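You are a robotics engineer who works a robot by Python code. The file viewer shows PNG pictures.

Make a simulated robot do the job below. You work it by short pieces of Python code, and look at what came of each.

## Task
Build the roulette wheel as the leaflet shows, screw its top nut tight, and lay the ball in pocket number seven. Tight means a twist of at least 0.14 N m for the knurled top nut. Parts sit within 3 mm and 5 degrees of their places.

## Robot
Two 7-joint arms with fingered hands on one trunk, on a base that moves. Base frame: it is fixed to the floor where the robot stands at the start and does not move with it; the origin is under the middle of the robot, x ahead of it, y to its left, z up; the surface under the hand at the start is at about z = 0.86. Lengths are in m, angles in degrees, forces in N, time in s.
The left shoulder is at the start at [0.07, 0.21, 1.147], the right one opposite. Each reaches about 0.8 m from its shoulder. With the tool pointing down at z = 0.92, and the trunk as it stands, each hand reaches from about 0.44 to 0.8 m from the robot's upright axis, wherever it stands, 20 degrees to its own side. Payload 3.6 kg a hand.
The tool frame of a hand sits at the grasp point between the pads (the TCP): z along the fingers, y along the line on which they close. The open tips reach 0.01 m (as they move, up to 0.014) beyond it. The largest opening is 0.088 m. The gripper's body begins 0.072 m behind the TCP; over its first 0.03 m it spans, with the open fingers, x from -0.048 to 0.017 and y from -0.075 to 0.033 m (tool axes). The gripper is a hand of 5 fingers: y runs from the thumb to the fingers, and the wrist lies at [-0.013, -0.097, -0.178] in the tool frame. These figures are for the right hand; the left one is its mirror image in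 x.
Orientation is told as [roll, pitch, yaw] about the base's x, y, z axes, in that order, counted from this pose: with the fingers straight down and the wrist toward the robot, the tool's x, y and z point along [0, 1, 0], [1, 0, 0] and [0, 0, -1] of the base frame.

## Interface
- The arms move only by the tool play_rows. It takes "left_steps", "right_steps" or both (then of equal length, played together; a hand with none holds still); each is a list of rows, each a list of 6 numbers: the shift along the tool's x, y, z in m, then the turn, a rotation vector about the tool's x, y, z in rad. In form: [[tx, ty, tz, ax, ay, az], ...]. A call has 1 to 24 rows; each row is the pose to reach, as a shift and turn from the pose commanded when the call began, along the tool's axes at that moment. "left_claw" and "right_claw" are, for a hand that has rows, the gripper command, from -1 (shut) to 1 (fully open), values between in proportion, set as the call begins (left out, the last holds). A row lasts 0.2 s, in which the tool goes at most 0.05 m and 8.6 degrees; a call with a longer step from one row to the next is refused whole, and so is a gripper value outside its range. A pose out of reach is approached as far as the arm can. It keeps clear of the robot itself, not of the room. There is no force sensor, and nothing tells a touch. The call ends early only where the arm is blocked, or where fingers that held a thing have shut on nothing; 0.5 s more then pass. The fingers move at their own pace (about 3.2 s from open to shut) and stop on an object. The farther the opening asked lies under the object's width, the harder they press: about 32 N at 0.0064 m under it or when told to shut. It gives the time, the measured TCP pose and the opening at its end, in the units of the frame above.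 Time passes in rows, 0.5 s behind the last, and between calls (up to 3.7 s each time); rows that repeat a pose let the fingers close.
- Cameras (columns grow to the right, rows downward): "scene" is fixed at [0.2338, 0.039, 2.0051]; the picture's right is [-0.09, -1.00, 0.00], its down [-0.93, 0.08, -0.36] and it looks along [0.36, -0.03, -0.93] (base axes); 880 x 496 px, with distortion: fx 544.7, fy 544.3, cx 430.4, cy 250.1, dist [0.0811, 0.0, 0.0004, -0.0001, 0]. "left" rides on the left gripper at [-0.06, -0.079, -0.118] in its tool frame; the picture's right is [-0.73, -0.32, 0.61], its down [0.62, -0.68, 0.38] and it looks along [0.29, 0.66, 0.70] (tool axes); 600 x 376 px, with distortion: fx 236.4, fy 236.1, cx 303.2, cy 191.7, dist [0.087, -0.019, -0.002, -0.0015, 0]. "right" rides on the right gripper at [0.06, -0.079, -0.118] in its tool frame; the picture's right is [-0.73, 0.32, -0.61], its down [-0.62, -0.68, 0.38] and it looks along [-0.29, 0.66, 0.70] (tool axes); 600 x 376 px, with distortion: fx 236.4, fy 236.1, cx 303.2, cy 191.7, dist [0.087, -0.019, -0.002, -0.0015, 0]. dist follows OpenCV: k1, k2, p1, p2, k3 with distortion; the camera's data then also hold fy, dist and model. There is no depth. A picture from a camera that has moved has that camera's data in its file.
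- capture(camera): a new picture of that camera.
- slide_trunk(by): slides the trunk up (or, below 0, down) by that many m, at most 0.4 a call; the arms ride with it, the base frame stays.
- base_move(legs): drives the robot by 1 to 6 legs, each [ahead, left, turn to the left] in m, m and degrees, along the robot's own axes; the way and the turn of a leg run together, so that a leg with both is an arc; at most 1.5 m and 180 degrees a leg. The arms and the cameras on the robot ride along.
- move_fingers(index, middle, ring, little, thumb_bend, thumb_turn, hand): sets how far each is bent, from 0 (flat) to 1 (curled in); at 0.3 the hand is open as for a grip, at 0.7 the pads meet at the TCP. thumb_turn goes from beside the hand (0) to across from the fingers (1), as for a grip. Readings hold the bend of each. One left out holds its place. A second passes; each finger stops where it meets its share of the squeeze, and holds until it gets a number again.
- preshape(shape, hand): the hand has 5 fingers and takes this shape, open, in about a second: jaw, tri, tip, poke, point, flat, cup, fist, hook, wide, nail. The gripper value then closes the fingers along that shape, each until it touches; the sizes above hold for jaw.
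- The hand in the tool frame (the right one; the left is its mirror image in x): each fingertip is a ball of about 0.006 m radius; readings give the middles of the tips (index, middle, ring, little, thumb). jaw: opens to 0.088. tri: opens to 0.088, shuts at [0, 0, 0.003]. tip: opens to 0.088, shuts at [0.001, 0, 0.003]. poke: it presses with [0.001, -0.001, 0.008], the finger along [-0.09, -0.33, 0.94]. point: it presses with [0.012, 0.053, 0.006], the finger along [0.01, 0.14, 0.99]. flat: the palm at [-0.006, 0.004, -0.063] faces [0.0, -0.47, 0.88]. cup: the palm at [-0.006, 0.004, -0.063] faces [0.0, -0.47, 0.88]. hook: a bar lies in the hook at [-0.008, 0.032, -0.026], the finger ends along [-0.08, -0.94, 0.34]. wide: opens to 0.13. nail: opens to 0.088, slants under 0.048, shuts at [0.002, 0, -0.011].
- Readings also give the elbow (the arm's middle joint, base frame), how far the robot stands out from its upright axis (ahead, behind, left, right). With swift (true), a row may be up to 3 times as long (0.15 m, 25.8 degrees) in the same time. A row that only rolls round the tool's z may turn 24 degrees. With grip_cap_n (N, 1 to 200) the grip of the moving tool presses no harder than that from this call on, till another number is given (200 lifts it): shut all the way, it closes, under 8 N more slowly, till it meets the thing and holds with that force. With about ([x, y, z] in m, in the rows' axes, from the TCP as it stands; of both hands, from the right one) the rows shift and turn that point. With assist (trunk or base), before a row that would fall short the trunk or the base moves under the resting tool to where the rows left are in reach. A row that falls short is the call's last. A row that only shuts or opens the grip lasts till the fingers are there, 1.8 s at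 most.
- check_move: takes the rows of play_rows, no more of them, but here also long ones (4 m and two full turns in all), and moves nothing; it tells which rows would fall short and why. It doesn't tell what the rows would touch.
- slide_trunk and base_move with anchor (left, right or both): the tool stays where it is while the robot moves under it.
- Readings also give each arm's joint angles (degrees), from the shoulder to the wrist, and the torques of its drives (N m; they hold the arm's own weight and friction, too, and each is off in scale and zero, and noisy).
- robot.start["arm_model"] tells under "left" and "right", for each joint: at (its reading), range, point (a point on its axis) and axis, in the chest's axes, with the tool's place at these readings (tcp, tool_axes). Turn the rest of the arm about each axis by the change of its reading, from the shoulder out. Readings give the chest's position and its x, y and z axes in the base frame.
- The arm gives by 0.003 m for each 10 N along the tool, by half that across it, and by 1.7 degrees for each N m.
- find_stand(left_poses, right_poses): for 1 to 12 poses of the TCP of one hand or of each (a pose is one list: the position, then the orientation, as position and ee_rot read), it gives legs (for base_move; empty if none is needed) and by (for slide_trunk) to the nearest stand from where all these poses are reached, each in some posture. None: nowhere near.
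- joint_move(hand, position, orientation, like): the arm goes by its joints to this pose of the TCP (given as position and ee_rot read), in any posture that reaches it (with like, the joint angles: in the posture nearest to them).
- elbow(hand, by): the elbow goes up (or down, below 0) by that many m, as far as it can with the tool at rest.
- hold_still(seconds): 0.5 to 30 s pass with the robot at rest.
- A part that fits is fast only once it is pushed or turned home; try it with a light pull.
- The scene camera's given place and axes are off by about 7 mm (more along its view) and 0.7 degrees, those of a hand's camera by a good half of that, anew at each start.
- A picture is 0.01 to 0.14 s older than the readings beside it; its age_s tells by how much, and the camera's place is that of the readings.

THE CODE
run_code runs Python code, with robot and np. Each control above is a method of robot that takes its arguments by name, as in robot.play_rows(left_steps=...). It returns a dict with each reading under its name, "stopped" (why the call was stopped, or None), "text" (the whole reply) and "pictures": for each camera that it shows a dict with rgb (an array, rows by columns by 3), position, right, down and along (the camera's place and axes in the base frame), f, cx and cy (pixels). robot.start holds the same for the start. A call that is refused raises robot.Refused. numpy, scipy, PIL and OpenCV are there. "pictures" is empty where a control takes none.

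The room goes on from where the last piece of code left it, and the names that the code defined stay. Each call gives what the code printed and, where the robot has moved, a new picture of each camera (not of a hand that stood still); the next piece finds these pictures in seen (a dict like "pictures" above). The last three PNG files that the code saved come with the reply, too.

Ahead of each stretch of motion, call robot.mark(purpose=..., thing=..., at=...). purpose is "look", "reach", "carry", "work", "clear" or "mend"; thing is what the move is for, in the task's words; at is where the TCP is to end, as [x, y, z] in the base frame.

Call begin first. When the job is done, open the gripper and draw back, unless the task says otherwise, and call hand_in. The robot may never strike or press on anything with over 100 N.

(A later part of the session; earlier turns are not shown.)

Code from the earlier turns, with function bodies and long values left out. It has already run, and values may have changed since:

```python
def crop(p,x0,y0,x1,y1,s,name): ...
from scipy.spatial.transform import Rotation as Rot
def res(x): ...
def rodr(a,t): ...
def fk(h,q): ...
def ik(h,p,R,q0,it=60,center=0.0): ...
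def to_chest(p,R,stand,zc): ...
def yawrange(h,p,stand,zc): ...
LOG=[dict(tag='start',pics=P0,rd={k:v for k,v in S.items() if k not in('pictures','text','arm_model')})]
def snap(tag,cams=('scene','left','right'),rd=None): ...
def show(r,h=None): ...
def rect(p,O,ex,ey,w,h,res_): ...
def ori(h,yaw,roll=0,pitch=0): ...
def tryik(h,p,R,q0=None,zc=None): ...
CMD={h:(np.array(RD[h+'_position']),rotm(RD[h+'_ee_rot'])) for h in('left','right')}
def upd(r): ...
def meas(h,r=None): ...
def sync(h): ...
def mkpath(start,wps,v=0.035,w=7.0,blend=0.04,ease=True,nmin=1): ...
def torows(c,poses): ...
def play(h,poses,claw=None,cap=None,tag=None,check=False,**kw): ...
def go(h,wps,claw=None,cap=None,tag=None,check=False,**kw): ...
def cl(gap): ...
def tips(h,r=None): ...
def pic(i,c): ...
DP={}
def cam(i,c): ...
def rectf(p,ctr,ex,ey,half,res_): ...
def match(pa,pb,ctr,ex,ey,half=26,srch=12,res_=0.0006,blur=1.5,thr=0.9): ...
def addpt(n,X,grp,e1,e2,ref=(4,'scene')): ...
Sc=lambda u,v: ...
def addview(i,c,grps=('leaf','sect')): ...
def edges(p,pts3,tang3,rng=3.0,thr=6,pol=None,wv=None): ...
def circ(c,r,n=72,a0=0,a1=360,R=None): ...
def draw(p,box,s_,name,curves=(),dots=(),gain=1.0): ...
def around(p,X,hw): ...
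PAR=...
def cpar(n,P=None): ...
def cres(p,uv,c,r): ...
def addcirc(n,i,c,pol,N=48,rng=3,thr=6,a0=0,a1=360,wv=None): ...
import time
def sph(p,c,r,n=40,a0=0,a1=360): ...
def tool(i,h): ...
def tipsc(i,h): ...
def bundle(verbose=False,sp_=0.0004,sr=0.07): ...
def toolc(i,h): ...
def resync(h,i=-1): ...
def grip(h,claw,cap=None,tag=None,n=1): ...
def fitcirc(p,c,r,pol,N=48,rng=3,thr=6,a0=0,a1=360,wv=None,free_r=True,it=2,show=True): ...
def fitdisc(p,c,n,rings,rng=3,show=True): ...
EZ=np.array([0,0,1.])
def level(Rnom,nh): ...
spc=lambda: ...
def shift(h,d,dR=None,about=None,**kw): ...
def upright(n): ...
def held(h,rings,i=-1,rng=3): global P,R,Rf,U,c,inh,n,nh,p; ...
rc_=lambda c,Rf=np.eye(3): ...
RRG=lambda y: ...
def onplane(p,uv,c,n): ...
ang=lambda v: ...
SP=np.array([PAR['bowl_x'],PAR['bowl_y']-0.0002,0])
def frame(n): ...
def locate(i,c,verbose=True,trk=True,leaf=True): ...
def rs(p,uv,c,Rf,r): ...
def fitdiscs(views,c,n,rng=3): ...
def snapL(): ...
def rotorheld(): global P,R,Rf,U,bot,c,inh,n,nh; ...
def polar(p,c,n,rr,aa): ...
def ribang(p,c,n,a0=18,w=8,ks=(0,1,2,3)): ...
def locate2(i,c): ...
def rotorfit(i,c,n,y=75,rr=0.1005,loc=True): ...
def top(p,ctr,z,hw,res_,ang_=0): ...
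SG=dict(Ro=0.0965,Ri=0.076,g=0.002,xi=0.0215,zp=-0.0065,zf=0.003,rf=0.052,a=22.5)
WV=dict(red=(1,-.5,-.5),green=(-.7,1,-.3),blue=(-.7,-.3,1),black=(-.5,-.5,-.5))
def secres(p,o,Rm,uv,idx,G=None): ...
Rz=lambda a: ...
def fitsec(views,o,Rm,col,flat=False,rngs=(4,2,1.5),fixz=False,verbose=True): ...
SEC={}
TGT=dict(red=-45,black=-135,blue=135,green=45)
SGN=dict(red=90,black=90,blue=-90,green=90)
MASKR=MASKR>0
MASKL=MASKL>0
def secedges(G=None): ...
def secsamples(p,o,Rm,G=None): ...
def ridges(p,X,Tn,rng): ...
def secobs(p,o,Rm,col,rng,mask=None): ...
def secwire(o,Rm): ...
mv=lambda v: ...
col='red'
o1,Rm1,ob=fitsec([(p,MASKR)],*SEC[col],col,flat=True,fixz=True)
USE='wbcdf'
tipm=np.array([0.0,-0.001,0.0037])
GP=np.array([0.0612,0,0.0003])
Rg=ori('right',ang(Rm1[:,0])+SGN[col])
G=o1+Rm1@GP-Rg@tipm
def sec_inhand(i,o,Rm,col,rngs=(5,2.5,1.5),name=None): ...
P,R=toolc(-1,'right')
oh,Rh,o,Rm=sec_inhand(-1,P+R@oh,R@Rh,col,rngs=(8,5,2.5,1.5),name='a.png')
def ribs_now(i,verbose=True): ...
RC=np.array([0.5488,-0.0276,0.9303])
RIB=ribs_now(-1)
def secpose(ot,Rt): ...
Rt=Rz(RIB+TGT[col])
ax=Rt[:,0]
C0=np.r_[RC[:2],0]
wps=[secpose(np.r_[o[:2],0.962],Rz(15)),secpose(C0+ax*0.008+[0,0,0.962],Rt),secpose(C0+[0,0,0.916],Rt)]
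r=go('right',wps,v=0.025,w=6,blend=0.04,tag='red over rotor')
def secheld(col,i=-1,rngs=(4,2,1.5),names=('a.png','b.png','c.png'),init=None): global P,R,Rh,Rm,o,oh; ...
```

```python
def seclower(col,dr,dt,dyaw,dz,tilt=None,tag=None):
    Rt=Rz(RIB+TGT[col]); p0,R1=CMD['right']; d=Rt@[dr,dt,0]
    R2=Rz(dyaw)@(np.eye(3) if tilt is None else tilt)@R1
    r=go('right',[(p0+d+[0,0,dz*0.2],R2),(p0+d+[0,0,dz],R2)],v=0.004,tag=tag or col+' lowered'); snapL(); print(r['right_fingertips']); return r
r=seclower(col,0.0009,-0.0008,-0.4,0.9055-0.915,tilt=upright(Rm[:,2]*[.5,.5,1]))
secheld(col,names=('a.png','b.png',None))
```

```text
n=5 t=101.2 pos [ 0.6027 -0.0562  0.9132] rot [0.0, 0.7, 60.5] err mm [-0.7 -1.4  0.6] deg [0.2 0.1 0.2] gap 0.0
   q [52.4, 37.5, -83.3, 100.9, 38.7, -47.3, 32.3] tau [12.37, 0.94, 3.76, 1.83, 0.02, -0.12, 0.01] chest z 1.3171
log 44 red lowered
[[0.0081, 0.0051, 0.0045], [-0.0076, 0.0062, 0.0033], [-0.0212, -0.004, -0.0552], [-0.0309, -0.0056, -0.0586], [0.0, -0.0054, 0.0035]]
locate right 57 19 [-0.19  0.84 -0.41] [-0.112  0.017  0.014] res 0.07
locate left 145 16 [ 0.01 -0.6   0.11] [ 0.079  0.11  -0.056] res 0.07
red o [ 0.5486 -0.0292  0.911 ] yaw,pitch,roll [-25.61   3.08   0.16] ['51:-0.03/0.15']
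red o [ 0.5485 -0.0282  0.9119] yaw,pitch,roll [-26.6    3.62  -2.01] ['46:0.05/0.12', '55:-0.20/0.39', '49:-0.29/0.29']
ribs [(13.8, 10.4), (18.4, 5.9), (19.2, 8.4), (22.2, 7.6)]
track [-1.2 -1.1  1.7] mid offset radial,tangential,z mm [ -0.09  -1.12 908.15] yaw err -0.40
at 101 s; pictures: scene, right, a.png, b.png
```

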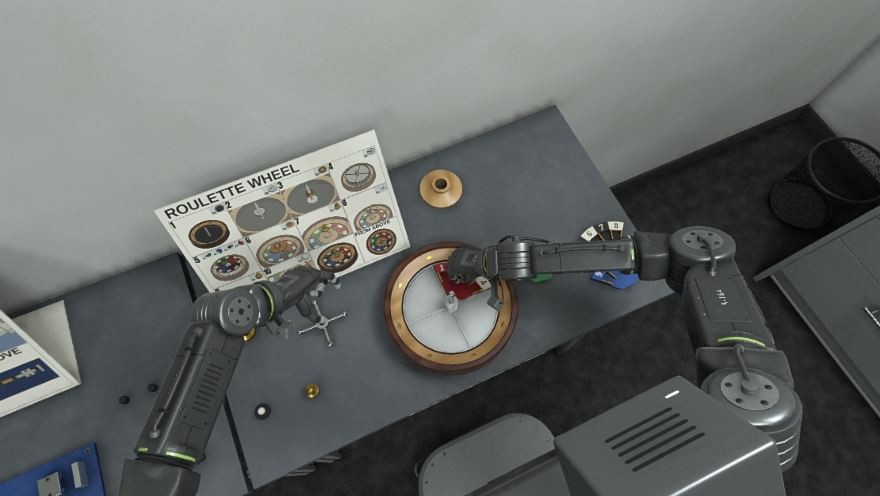

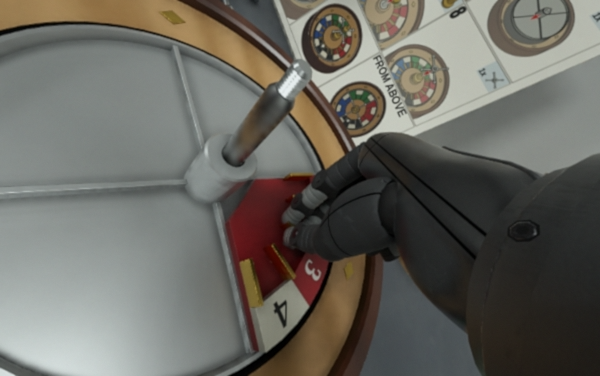

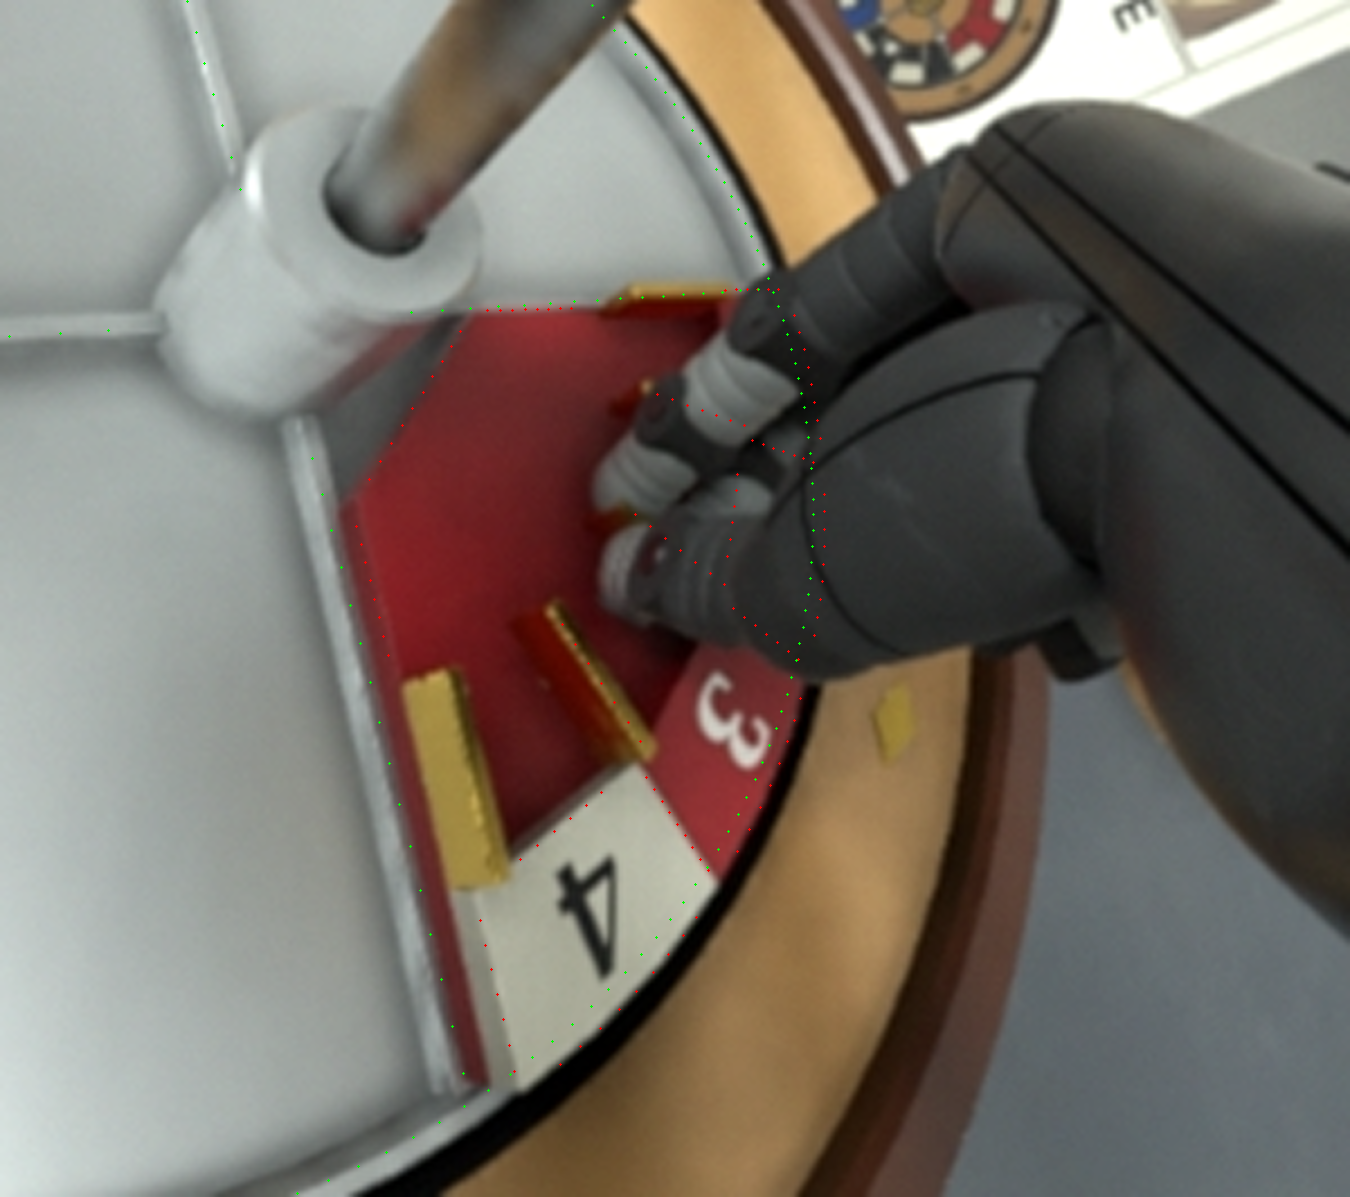

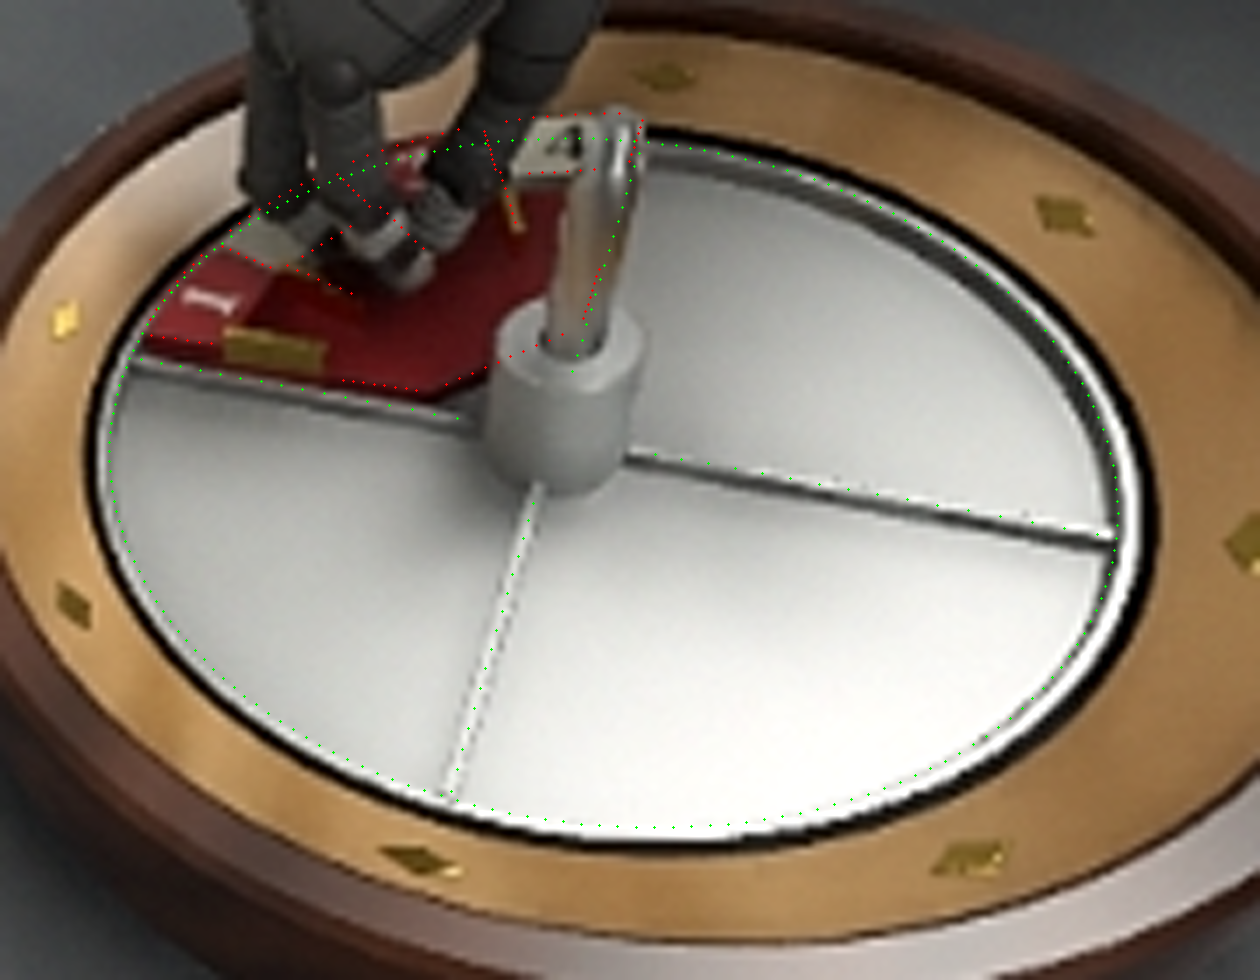

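```python
RIB=18.8
def nudge(col,dr,dt,up,down,dyaw=0,tilt=None):
    Rt=Rz(RIB+TGT[col]); p0,R1=CMD['right']; d=Rt@[dr,dt,0]; R2=Rz(dyaw)@(np.eye(3) if tilt is None else tilt)@R1
    r=play('right',[(p0+0.3*d+[0,0,up],R1),(p0+d+[0,0,up],R2),(p0+d+[0,0,up-down/2],R2),(p0+d+[0,0,up-down],R2)],tag=col+' nudged'); snapL(); print(r['right_fingertips']); return r
r=nudge(col,0.0014,0.0008,0.0022,0.0022,0.3)
secheld(col,names=('a.png','b.png',None))
```

```text
n=4 t=102.3 pos [ 0.6037 -0.0544  0.9132] rot [0.0, 0.7, 60.5] err mm [-1.3  0.3  0.6] deg [ 0.2  0.1 -0.1] gap 0.0
   q [52.5, 37.4, -83.3, 100.6, 39.0, -47.2, 32.0] tau [12.69, 1.35, 4.55, 1.45, -0.29, 0.02, -0.03] chest z 1.3171
log 45 red nudged
[[0.0081, 0.0051, 0.0045], [-0.0076, 0.0062, 0.0033], [-0.0212, -0.004, -0.0552], [-0.0309, -0.0056, -0.0586], [0.0, -0.0054, 0.0035]]
locate right 56 19 [-0.62  0.53 -0.9 ] [-0.005 -0.006 -0.049] res 0.08
locate left 144 16 [-0.4   0.7   0.51] [-0.001  0.108 -0.021] res 0.08
red o [ 0.5491 -0.0293  0.9109] yaw,pitch,roll [-24.71   3.12   0.72] ['51:0.01/0.15']
red o [ 0.549  -0.0281  0.912 ] yaw,pitch,roll [-25.89   3.68  -1.85] ['45:0.05/0.12', '53:-0.21/0.32', '53:-0.31/0.31']
ribs [(14.4, 11.9), (19.0, 7.0), (20.0, 6.3), (23.4, 7.4)]
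track [-1.9 -0.4  1.7] mid offset radial,tangential,z mm [  0.27  -0.81 908.11] yaw err -0.39
at 102 s; pictures: scene, a.png, b.png
```

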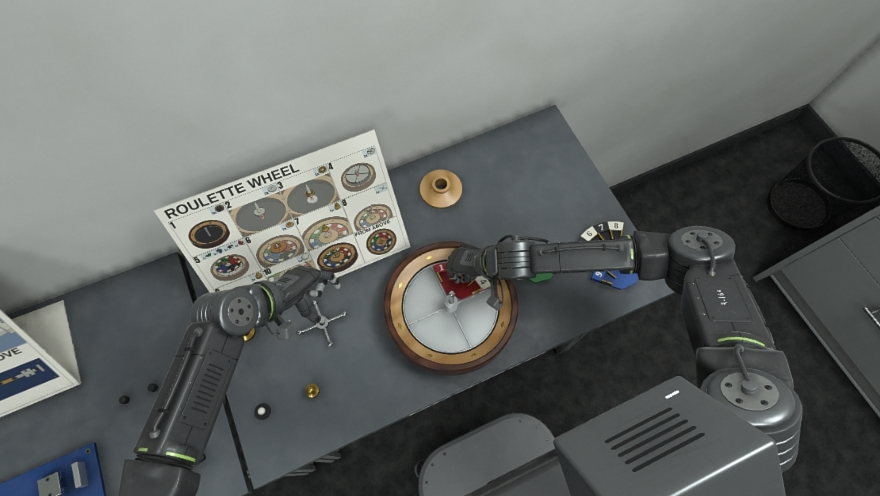

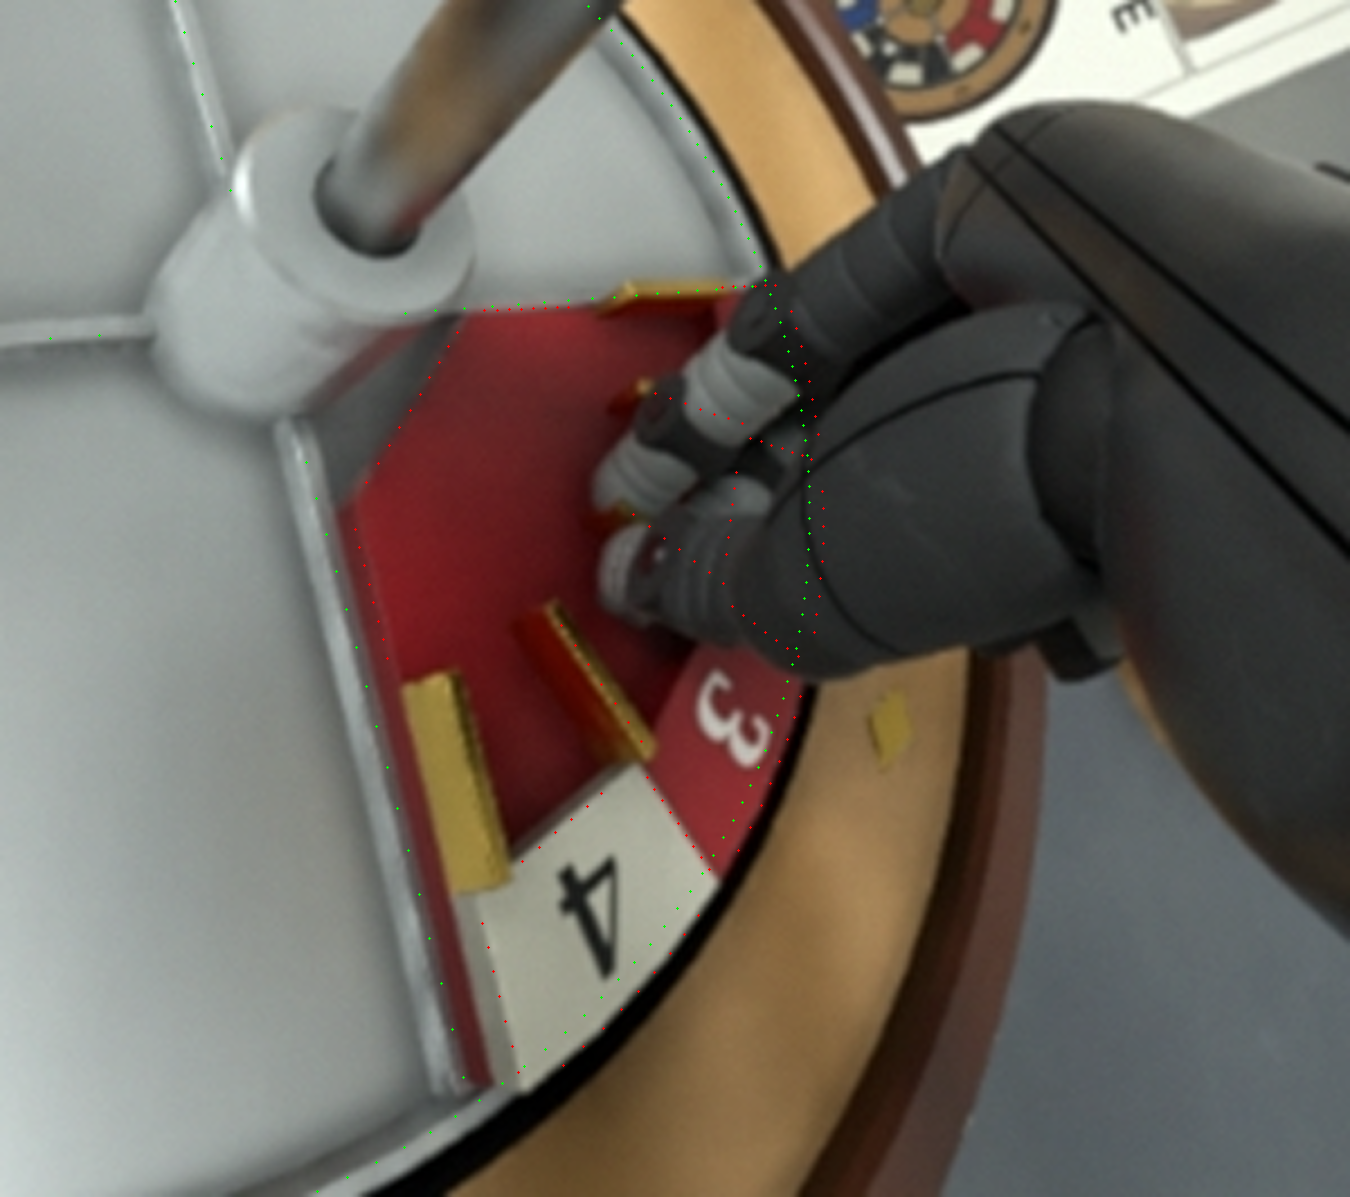

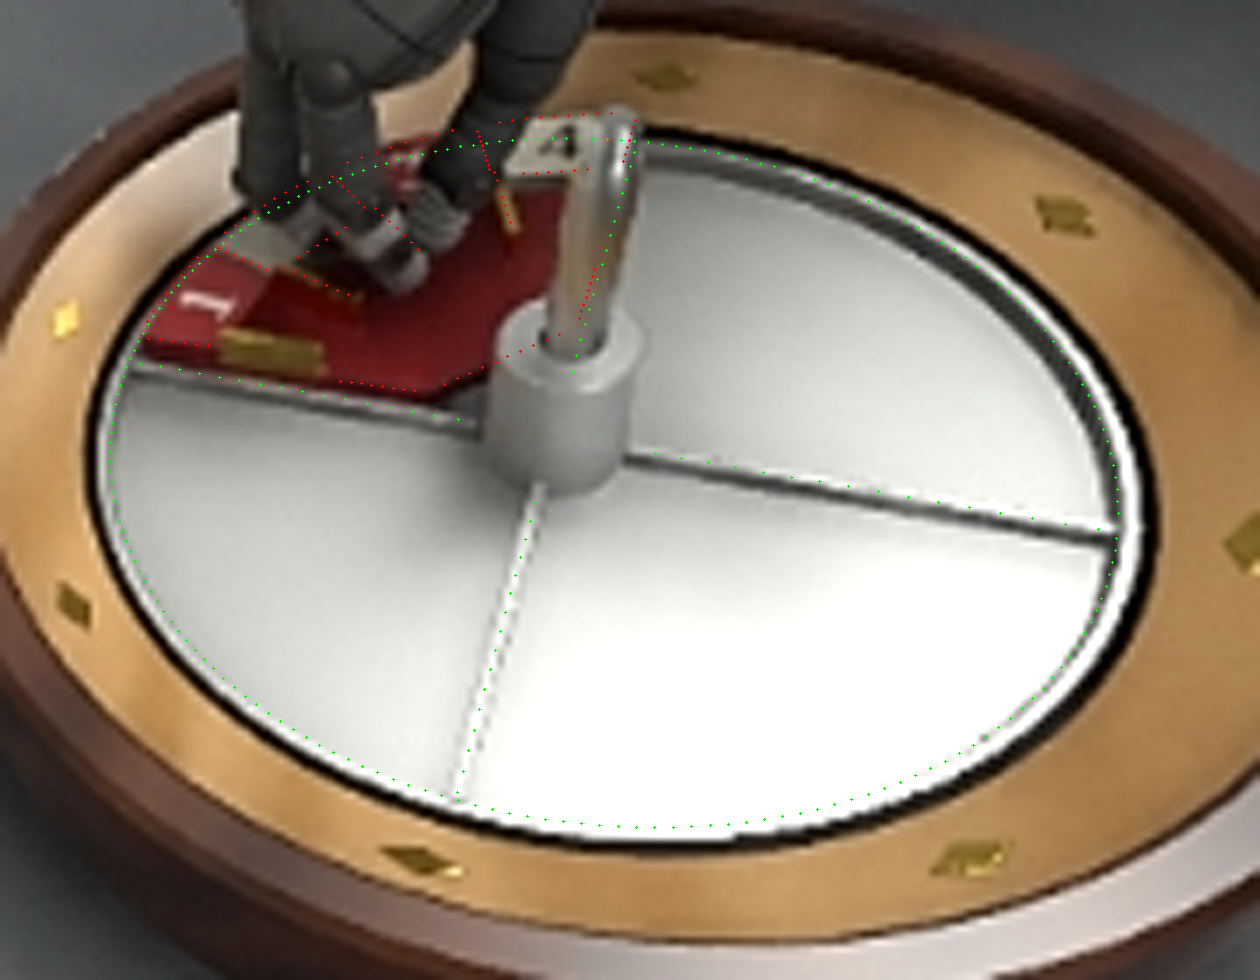

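```python
for v in[(34,'right'),(37,'right'),(38,'right'),(39,'right'),(42,'right'),(43,'right'),(43,'left')]:
    addview(*v,grps=('leaf',))
for v in[(37,'right'),(38,'right'),(43,'right')]: addcirc('trk',*v,+1,N=90,rng=3,thr=15,wv=(1,0,-1))
t0=time.time();bundle();print(time.time()-t0)
for v in sorted(DP): 
    if v[1]=='right': print(v,np.round(DP[v][:3]*1000,2),np.round(np.degrees(DP[v][3:]),2))
crop(pic(45,'right'),195,170,315,376,7,'a.png')
crop(pic(43,'right'),195,170,315,376,7,'b.png')
crop(pic(33,'left'),320,0,600,150,5,'c.png')
```

```text
view 34 right 69
view 37 right 46
view 38 right 65
view 39 right 33
view 42 right 32
view 43 right 22
view 43 left 17
trk 37 right 37 mean -0.89 sd 0.75
trk 38 right 46 mean -1.08 sd 0.43
trk 43 right 31 mean -0.02 sd 0.19
scene [-2.63 -6.43 -8.37] [ 0.696 -0.01   0.306] +- [0.8  0.83 0.64] [0.04  0.041 0.031]
left [3.25 0.8  4.42] [-0.2   -0.149 -0.33 ] +- [0.31 0.32 0.35] [0.032 0.038 0.034]
right [ 0.43  4.51 -3.26] [-0.025 -0.136 -0.23 ] +- [0.28 0.29 0.35] [0.036 0.033 0.034]
{'bowl_x': '0.5489+-0.2', 'bowl_y': '-0.0269+-0.2', 'trk_z': '0.9012+-0.4', 'trk_r': '0.1034+-0.1', 'cone_x': '0.8456+-0.3', 'cone_y': '-0.0369+-0.3', 'coneh_z': '0.8898+-0.5', 'coneh_r': '0.0143+-0.1', 'wash_x': '0.3164+-0.3', 'wash_y': '0.2686+-0.3', 'wash_z': '0.8671+-0.5', 'wash_r': '0.0232+-0.1', 'washh_r': '0.0063+-0.1', 'bear_x': '0.4019+-0.3', 'bear_y': '0.1344+-0.3', 'bear_z': '0.8675+-0.5', 'bear_r': '0.0192+-0.1', 'bearh_r': '0.0063+-0.2', 'rot_x': '0.8950+-0.5', 'rot_y': '-0.2572+-0.3', 'rot_z': '0.8712+-0.8', 'rot_r': '0.1002+-0.4', 'leaf_a': '-0.0070+-0.6', 'leaf_b': '-0.0023+-0.5', 'leaf_c': '-0.0009+-0.3', 'sect_z': '0.8717+-0.5', 'hub_z': '0.9015+-0.8', 'hubh_r': '0.0060+-0.2'}
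(42, 'right') [-0.12  0.37  0.3 ] [-0.01 -0.04  0.04]
(43, 'left') [ 0.3  -0.37  0.09] [ 0.09  0.07 -0.02]
(43, 'right') [-0.58 -0.81 -0.86] [ 0.05 -0.05 -0.02]
16.821669578552246
(0, 'right') [ 0.19  0.46 -0.6 ] [ 0.01  0.03 -0.04]
(1, 'right') [-0.14  0.54  0.  ] [-0.07 -0.02 -0.08]
(2, 'right') [-0.13  0.1   0.48] [ 0.03 -0.04 -0.03]
(28, 'right') [0.33 0.2  0.02] [-0.04  0.06  0.01]
(29, 'right') [ 0.01 -0.93 -0.09] [ 0.07 -0.03  0.03]
(32, 'right') [-0.16 -0.04  1.01] [-0.01 -0.   -0.05]
(33, 'right') [-0.07  0.21  0.77] [ 0.03  0.04 -0.02]
(34, 'right') [-0.1   0.13  0.57] [-0.02 -0.05 -0.  ]
(35, 'right') [ 0.47  0.29 -0.19] [0.08 0.06 0.  ]
(36, 'right') [0.06 0.44 0.19] [0.01 0.04 0.1 ]
(37, 'right') [-0.16  0.57 -0.51] [0.01 0.08 0.09]
(38, 'right') [ 0.27 -0.53 -0.35] [0.04 0.01 0.09]
(39, 'right') [0.28 0.05 0.02] [-0.08  0.02 -0.05]
(42, 'right') [-0.12  0.37  0.3 ] [-0.01 -0.04  0.04]
(43, 'right') [-0.58 -0.81 -0.86] [ 0.05 -0.05 -0.02]
(44, 'right') [-0.19  0.84 -0.41] [-0.11  0.02  0.01]
(45, 'right') [-0.62  0.53 -0.9 ] [-0.01 -0.01 -0.05]
at 102 s; pictures: a.png, b.png, c.png
```

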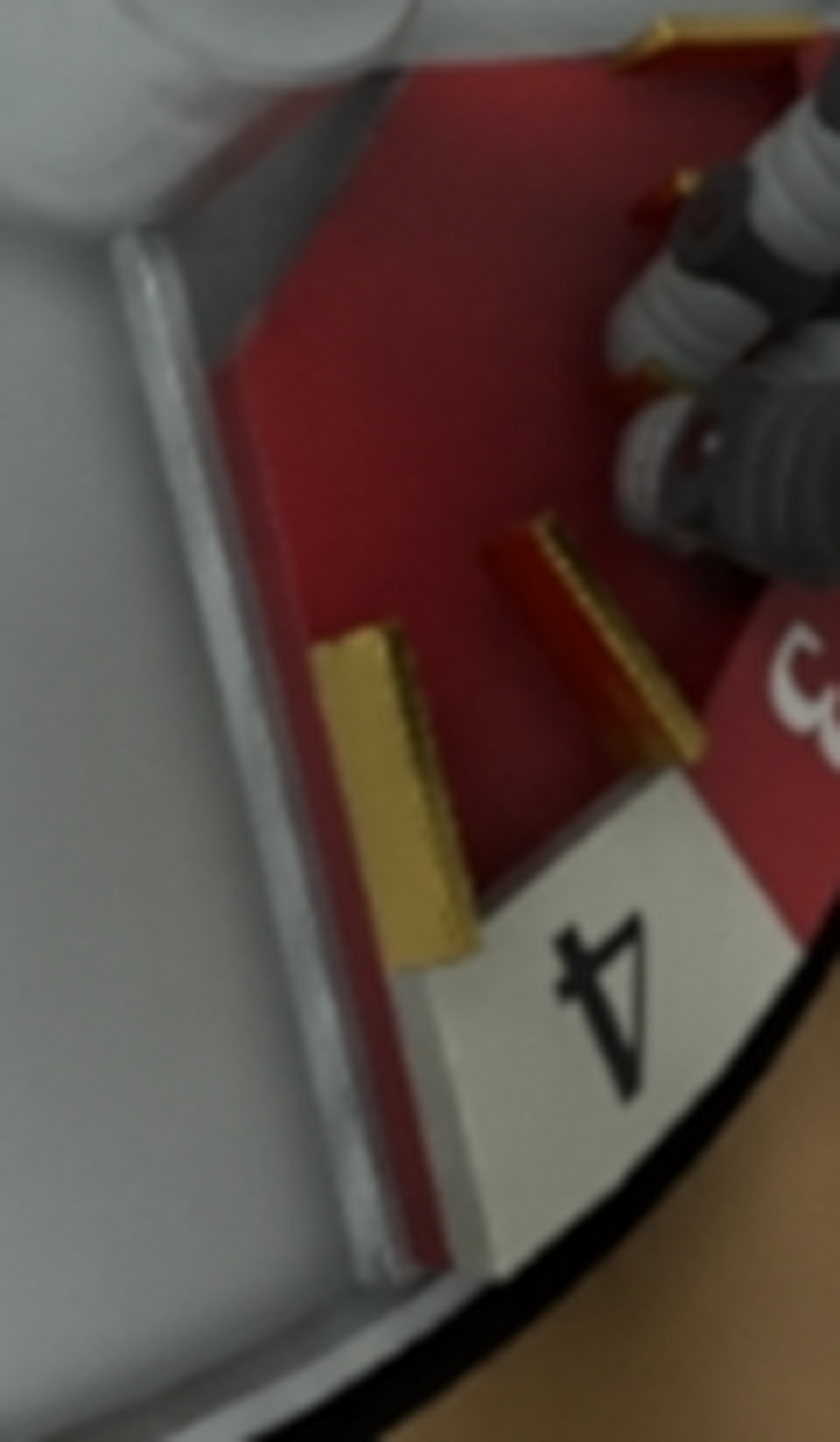

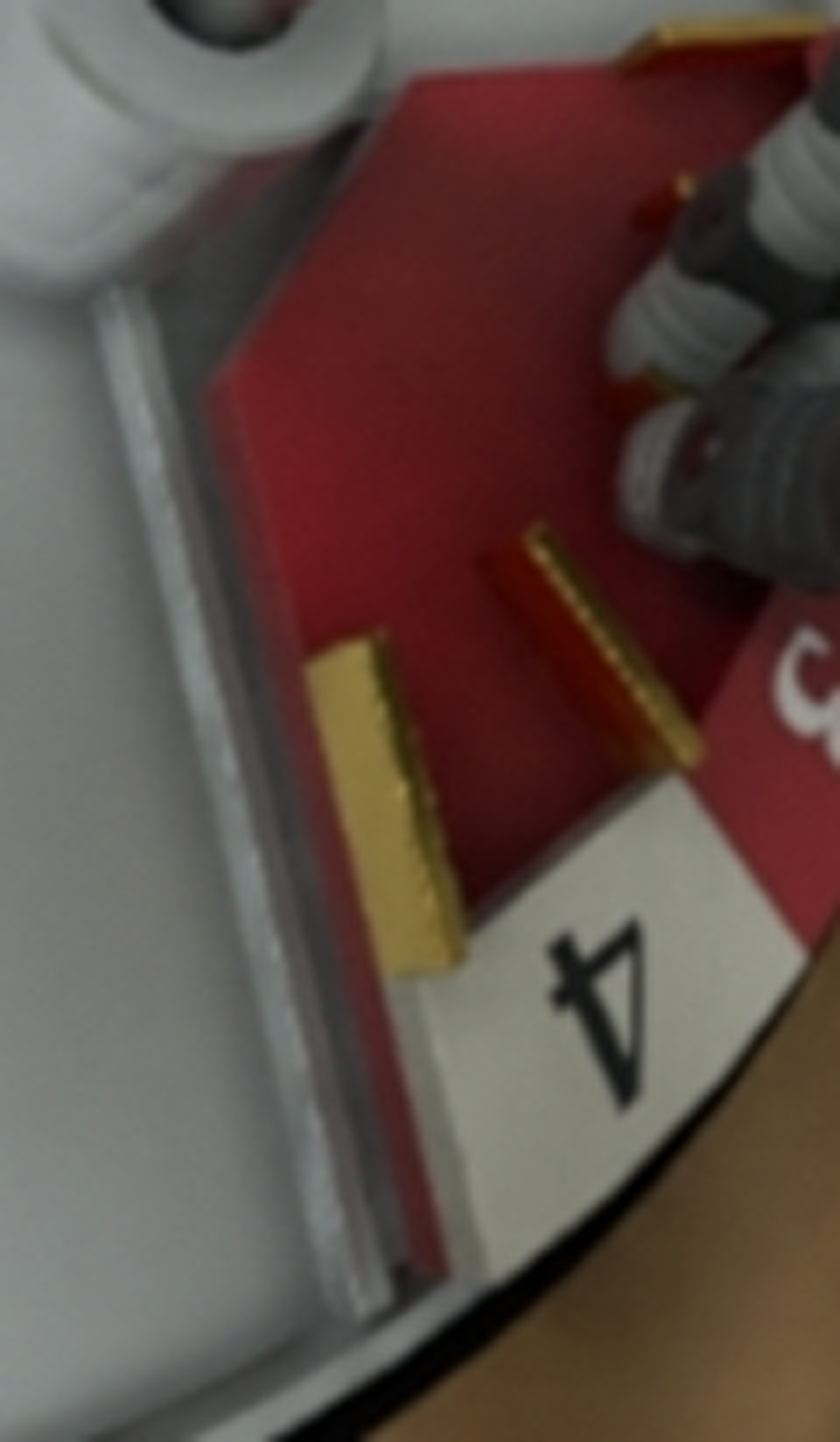

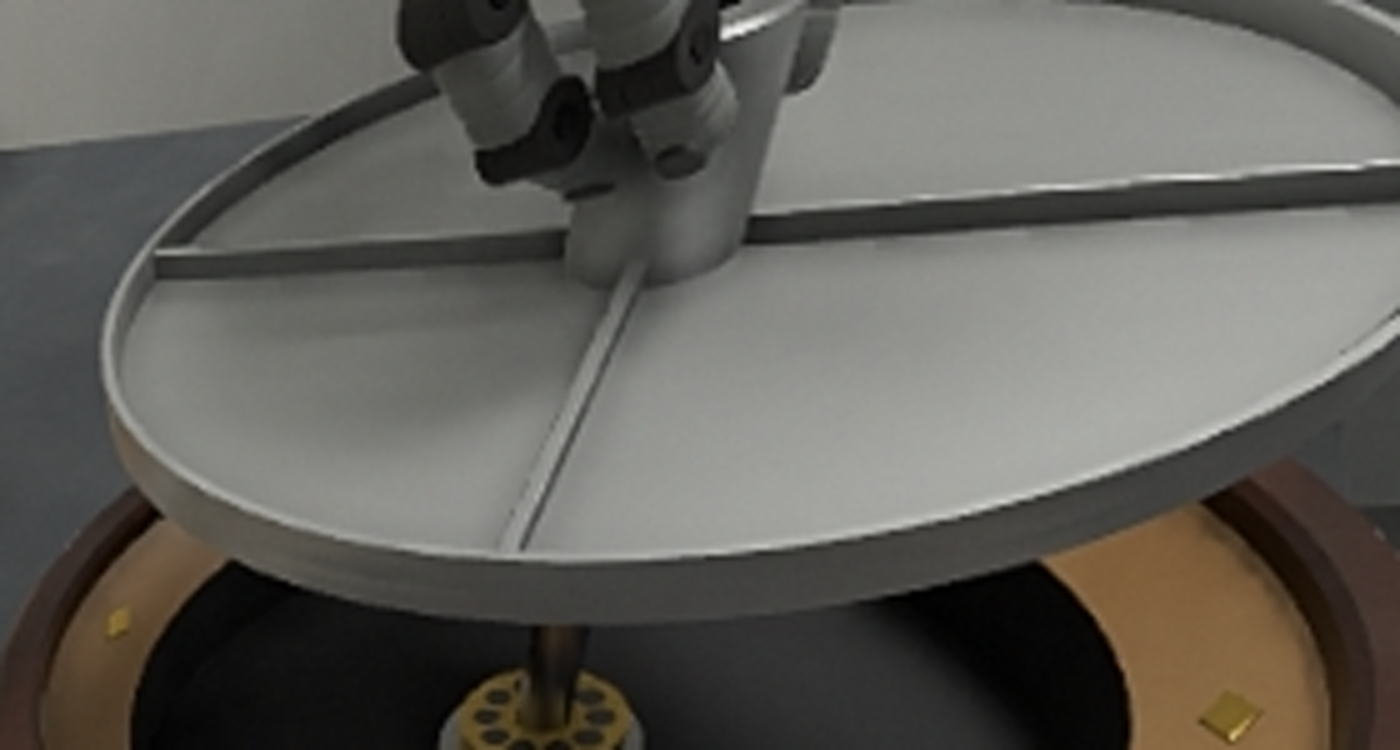

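```python
SP=np.array([PAR['bowl_x'],PAR['bowl_y']-0.0002,0]); RC=SP+[0,0,0.9306]; C0=SP.copy()
for i in(39,40,41,43,44,45): locate(i,'right',verbose=False)
def secobs(p,o,Rm,col,rng,mask=None):
    X,Tn,Kq=secsamples(p,o,Rm); UV=[];ID=[]
    for k,wv,thr in(('w',None,8),('x',None,4),('b',None,8),('c',WV[col],3),('d',WV[col],3),('f',0,0)):
        j=np.where(Kq==k)[0]
        if k not in USE or len(j)<2 or (k=='x' and np.linalg.norm(p['position']-o)>0.22): continue
        uv,idx=ridges(p,X[j],Tn[j],rng) if k=='f' else edges(p,X[j],Tn[j],rng=min(rng,1.5) if k=='x' else rng,thr=thr,pol=-1,wv=wv); UV.append(uv);ID.append(j[idx])
    uv=np.concatenate(UV);idx=np.concatenate(ID)
    if mask is not None and len(uv):
        ok=~mask[np.clip(np.round(uv[:,1]).astype(int),0,375),np.clip(np.round(uv[:,0]).astype(int),0,599)]; uv=uv[ok];idx=idx[ok]
    return uv,idx
USE='wbcdfx'
o41,R41,ob=fitsec([(cam(41,'right'),MASKR)],[0.4861,-0.2816,0.8711],Rz(16.7),col,flat=True,fixz=True)
fitsec([cam(41,'scene')],o41,R41,col,flat=True,fixz=True)
uv,idx=ob[0]; e=secres(cam(41,'right'),o41,R41,uv,idx); K_=secsamples(cam(41,'right'),o41,R41)[2]
print([(int(a),str(K_[a]),round(float(b),2)) for a,b in zip(idx,e)])
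fitsec([(cam(41,'right'),MASKR)],o41,R41,col)
fitsec([(cam(39,'right'),MASKR)],*SEC[col],col)
o43,R43,_=fitsec([(cam(43,'right'),MASKR)],[0.5483,-0.0270,0.916],Rot.from_euler('ZYX',[-25,1,0],degrees=True).as_matrix(),col)
o45,R45,ob=fitsec([(cam(45,'right'),MASKR)],o,Rm,col)
def rotR(i):
    return fitdiscs([(cam(i,'right'),[(0.1004,-0.0303,-1,30,140,50,(0,0,1)),(0.1004,-0.0303,-1,215,285,30,(0,0,1))]),(cam(i,'left'),[(0.1004,-0.0303,-1,25,285,90,(0,0,1))])],RC,EZ)
for i in(43,45): locate(i,'left',verbose=False); cr,nr,Rr,_=rotR(i); print(ribang(cam(i,'right'),cr-0.0315*nr,nr,a0=19))
def ribwire(cr,Rr,a):
    W=[circ(cr-0.0303*Rr[:,2],0.0978,300,R=Rr)[0]]
    for k in range(4):
        Q=Rr@Rz(a+90*k)
        for s_ in(-1,1): W.append(cr-0.0318*Rr[:,2]+np.outer(np.linspace(0.015,0.097,30),Q[:,0])+s_*0.0012*Q[:,1])
    return np.concatenate(W)
def secbottom(o,Rm):
    g=SG['g'];W=[circ([0,0,-0.011],SG['Ro'],40,-44,46)[0]]
    for s_ in(-1,1):
        Q=Rz(45*s_); W.append(np.outer(np.linspace(0.028,SG['Ro'],20),Q[:,0])-s_*g*Q[:,1]+[0,0,-0.011])
    return np.concatenate(W)@Rm.T+o
draw(cam(45,'right'),(150,120,345,376),5.5,'a.png',[secwire(o45,R45),ribwire(cr,Rr,19.5),secbottom(o45,R45)],gain=1.4)
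Q=Rr@Rz(19.5-45); print('sector in rotor frame',Q.T@(o45-cr)*1000,Rot.from_matrix(Q.T@R45).as_euler('ZYX',degrees=True))
draw(cam(45,'left'),(350,130,450,200),13,'b.png',[secwire(o45,R45),ribwire(cr,Rr,19.5),secbottom(o45,R45)],gain=1.4)
draw(cam(45,'scene'),(420,250,500,315),16,'c.png',[secwire(o45,R45),ribwire(cr,Rr,19.5)],gain=1.2)
```

```text
red o [ 0.4853 -0.2818  0.8711] yaw,pitch,roll [15.88  0.    0.  ] ['66:-0.02/0.18']
red o [ 0.4864 -0.283   0.8711] yaw,pitch,roll [16.62  0.    0.  ] ['64:-0.01/0.15']
[(29, 'w', 0.13), (30, 'w', 0.25), (31, 'w', 0.24), (32, 'w', 0.03), (33, 'w', 0.1), (34, 'w', 0.11), (35, 'w', 0.24), (36, 'w', -0.03), (37, 'w', -0.1), (47, 'x', 0.55), (48, 'x', 0.53), (49, 'x', 0.45), (50, 'x', 0.65), (51, 'x', 0.65), (52, 'x', 0.91), (53, 'x', -0.17), (54, 'x', -0.17), (55, 'x', -0.22), (56, 'x', -0.08), (57, 'x', -0.19), (58, 'x', -0.13), (59, 'x', -0.05), (38, 'b', -0.1), (39, 'b', -0.12), (40, 'b', -0.11), (41, 'b', -0.14), (42, 'b', -0.12), (43, 'b', -0.2), (44, 'b', -0.14), (45, 'b', -0.15), (46, 'b', -0.14), (70, 'c', 0.38), (71, 'c', 0.35), (72, 'c', 0.25), (73, 'c', 0.35), (74, 'c', 0.36), (75, 'c', 0.25), (76, 'c', 0.25), (77, 'c', 0.25), (94, 'c', -0.26), (95, 'c', -0.09), (96, 'c', -0.09), (97, 'c', -0.14), (98, 'c', 0.01), (60, 'd', -0.13), (61, 'd', -0.11), (62, 'd', -0.01), (63, 'd', -0.13), (64, 'd', -0.02), (65, 'd', -0.34), (66, 'd', -0.14), (67, 'd', -0.24), (68, 'd', -0.25), (69, 'd', -0.22), (78, 'd', -0.13), (79, 'd', -0.27), (80, 'd', -0.25), (81, 'd', 0.22), (82, 'd', 0.13), (83, 'd', 0.1), (84, 'd', 0.1), (85, 'd', 0.35), (108, 'f', 0.88), (109, 'f', 0.88), (113, 'f', 0.75), (114, 'f', 0.38)]
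red o [ 0.4855 -0.2822  0.8715] yaw,pitch,roll [16.24  0.39  0.61] ['65:0.00/0.09']
red o [ 0.4859 -0.287   0.8709] yaw,pitch,roll [17.35  0.02  1.26] ['65:0.02/0.10']
red o [ 0.5482 -0.026   0.9163] yaw,pitch,roll [-25.51   1.03  -1.56] ['58:0.02/0.09']
red o [ 0.549  -0.0271  0.9118] yaw,pitch,roll [-26.6    3.24  -2.95] ['54:-0.02/0.07']
disc [ 0.5485 -0.0272  0.9311] tilt [-0.2562  0.0739] ['44:0.02/0.09', '90:0.02/0.06']
[(np.float64(26.9), 9.6), (np.float64(19.7), 15.5), (np.float64(20.2), 7.4), (np.float64(26.9), 20.0)]
disc [ 0.5491 -0.0271  0.9312] tilt [ 0.7978 -0.5286] ['44:0.00/0.05', '90:0.02/0.07']
[(np.float64(19.8), 10.7), (np.float64(19.6), 15.7), (np.float64(20.1), 5.5), (np.float64(18.1), 18.7)]
sector in rotor frame [  0.2336  -0.0174 -19.3786] [-1.1084  2.2852 -3.0663]
at 102 s; pictures: a.png, b.png, c.png
```

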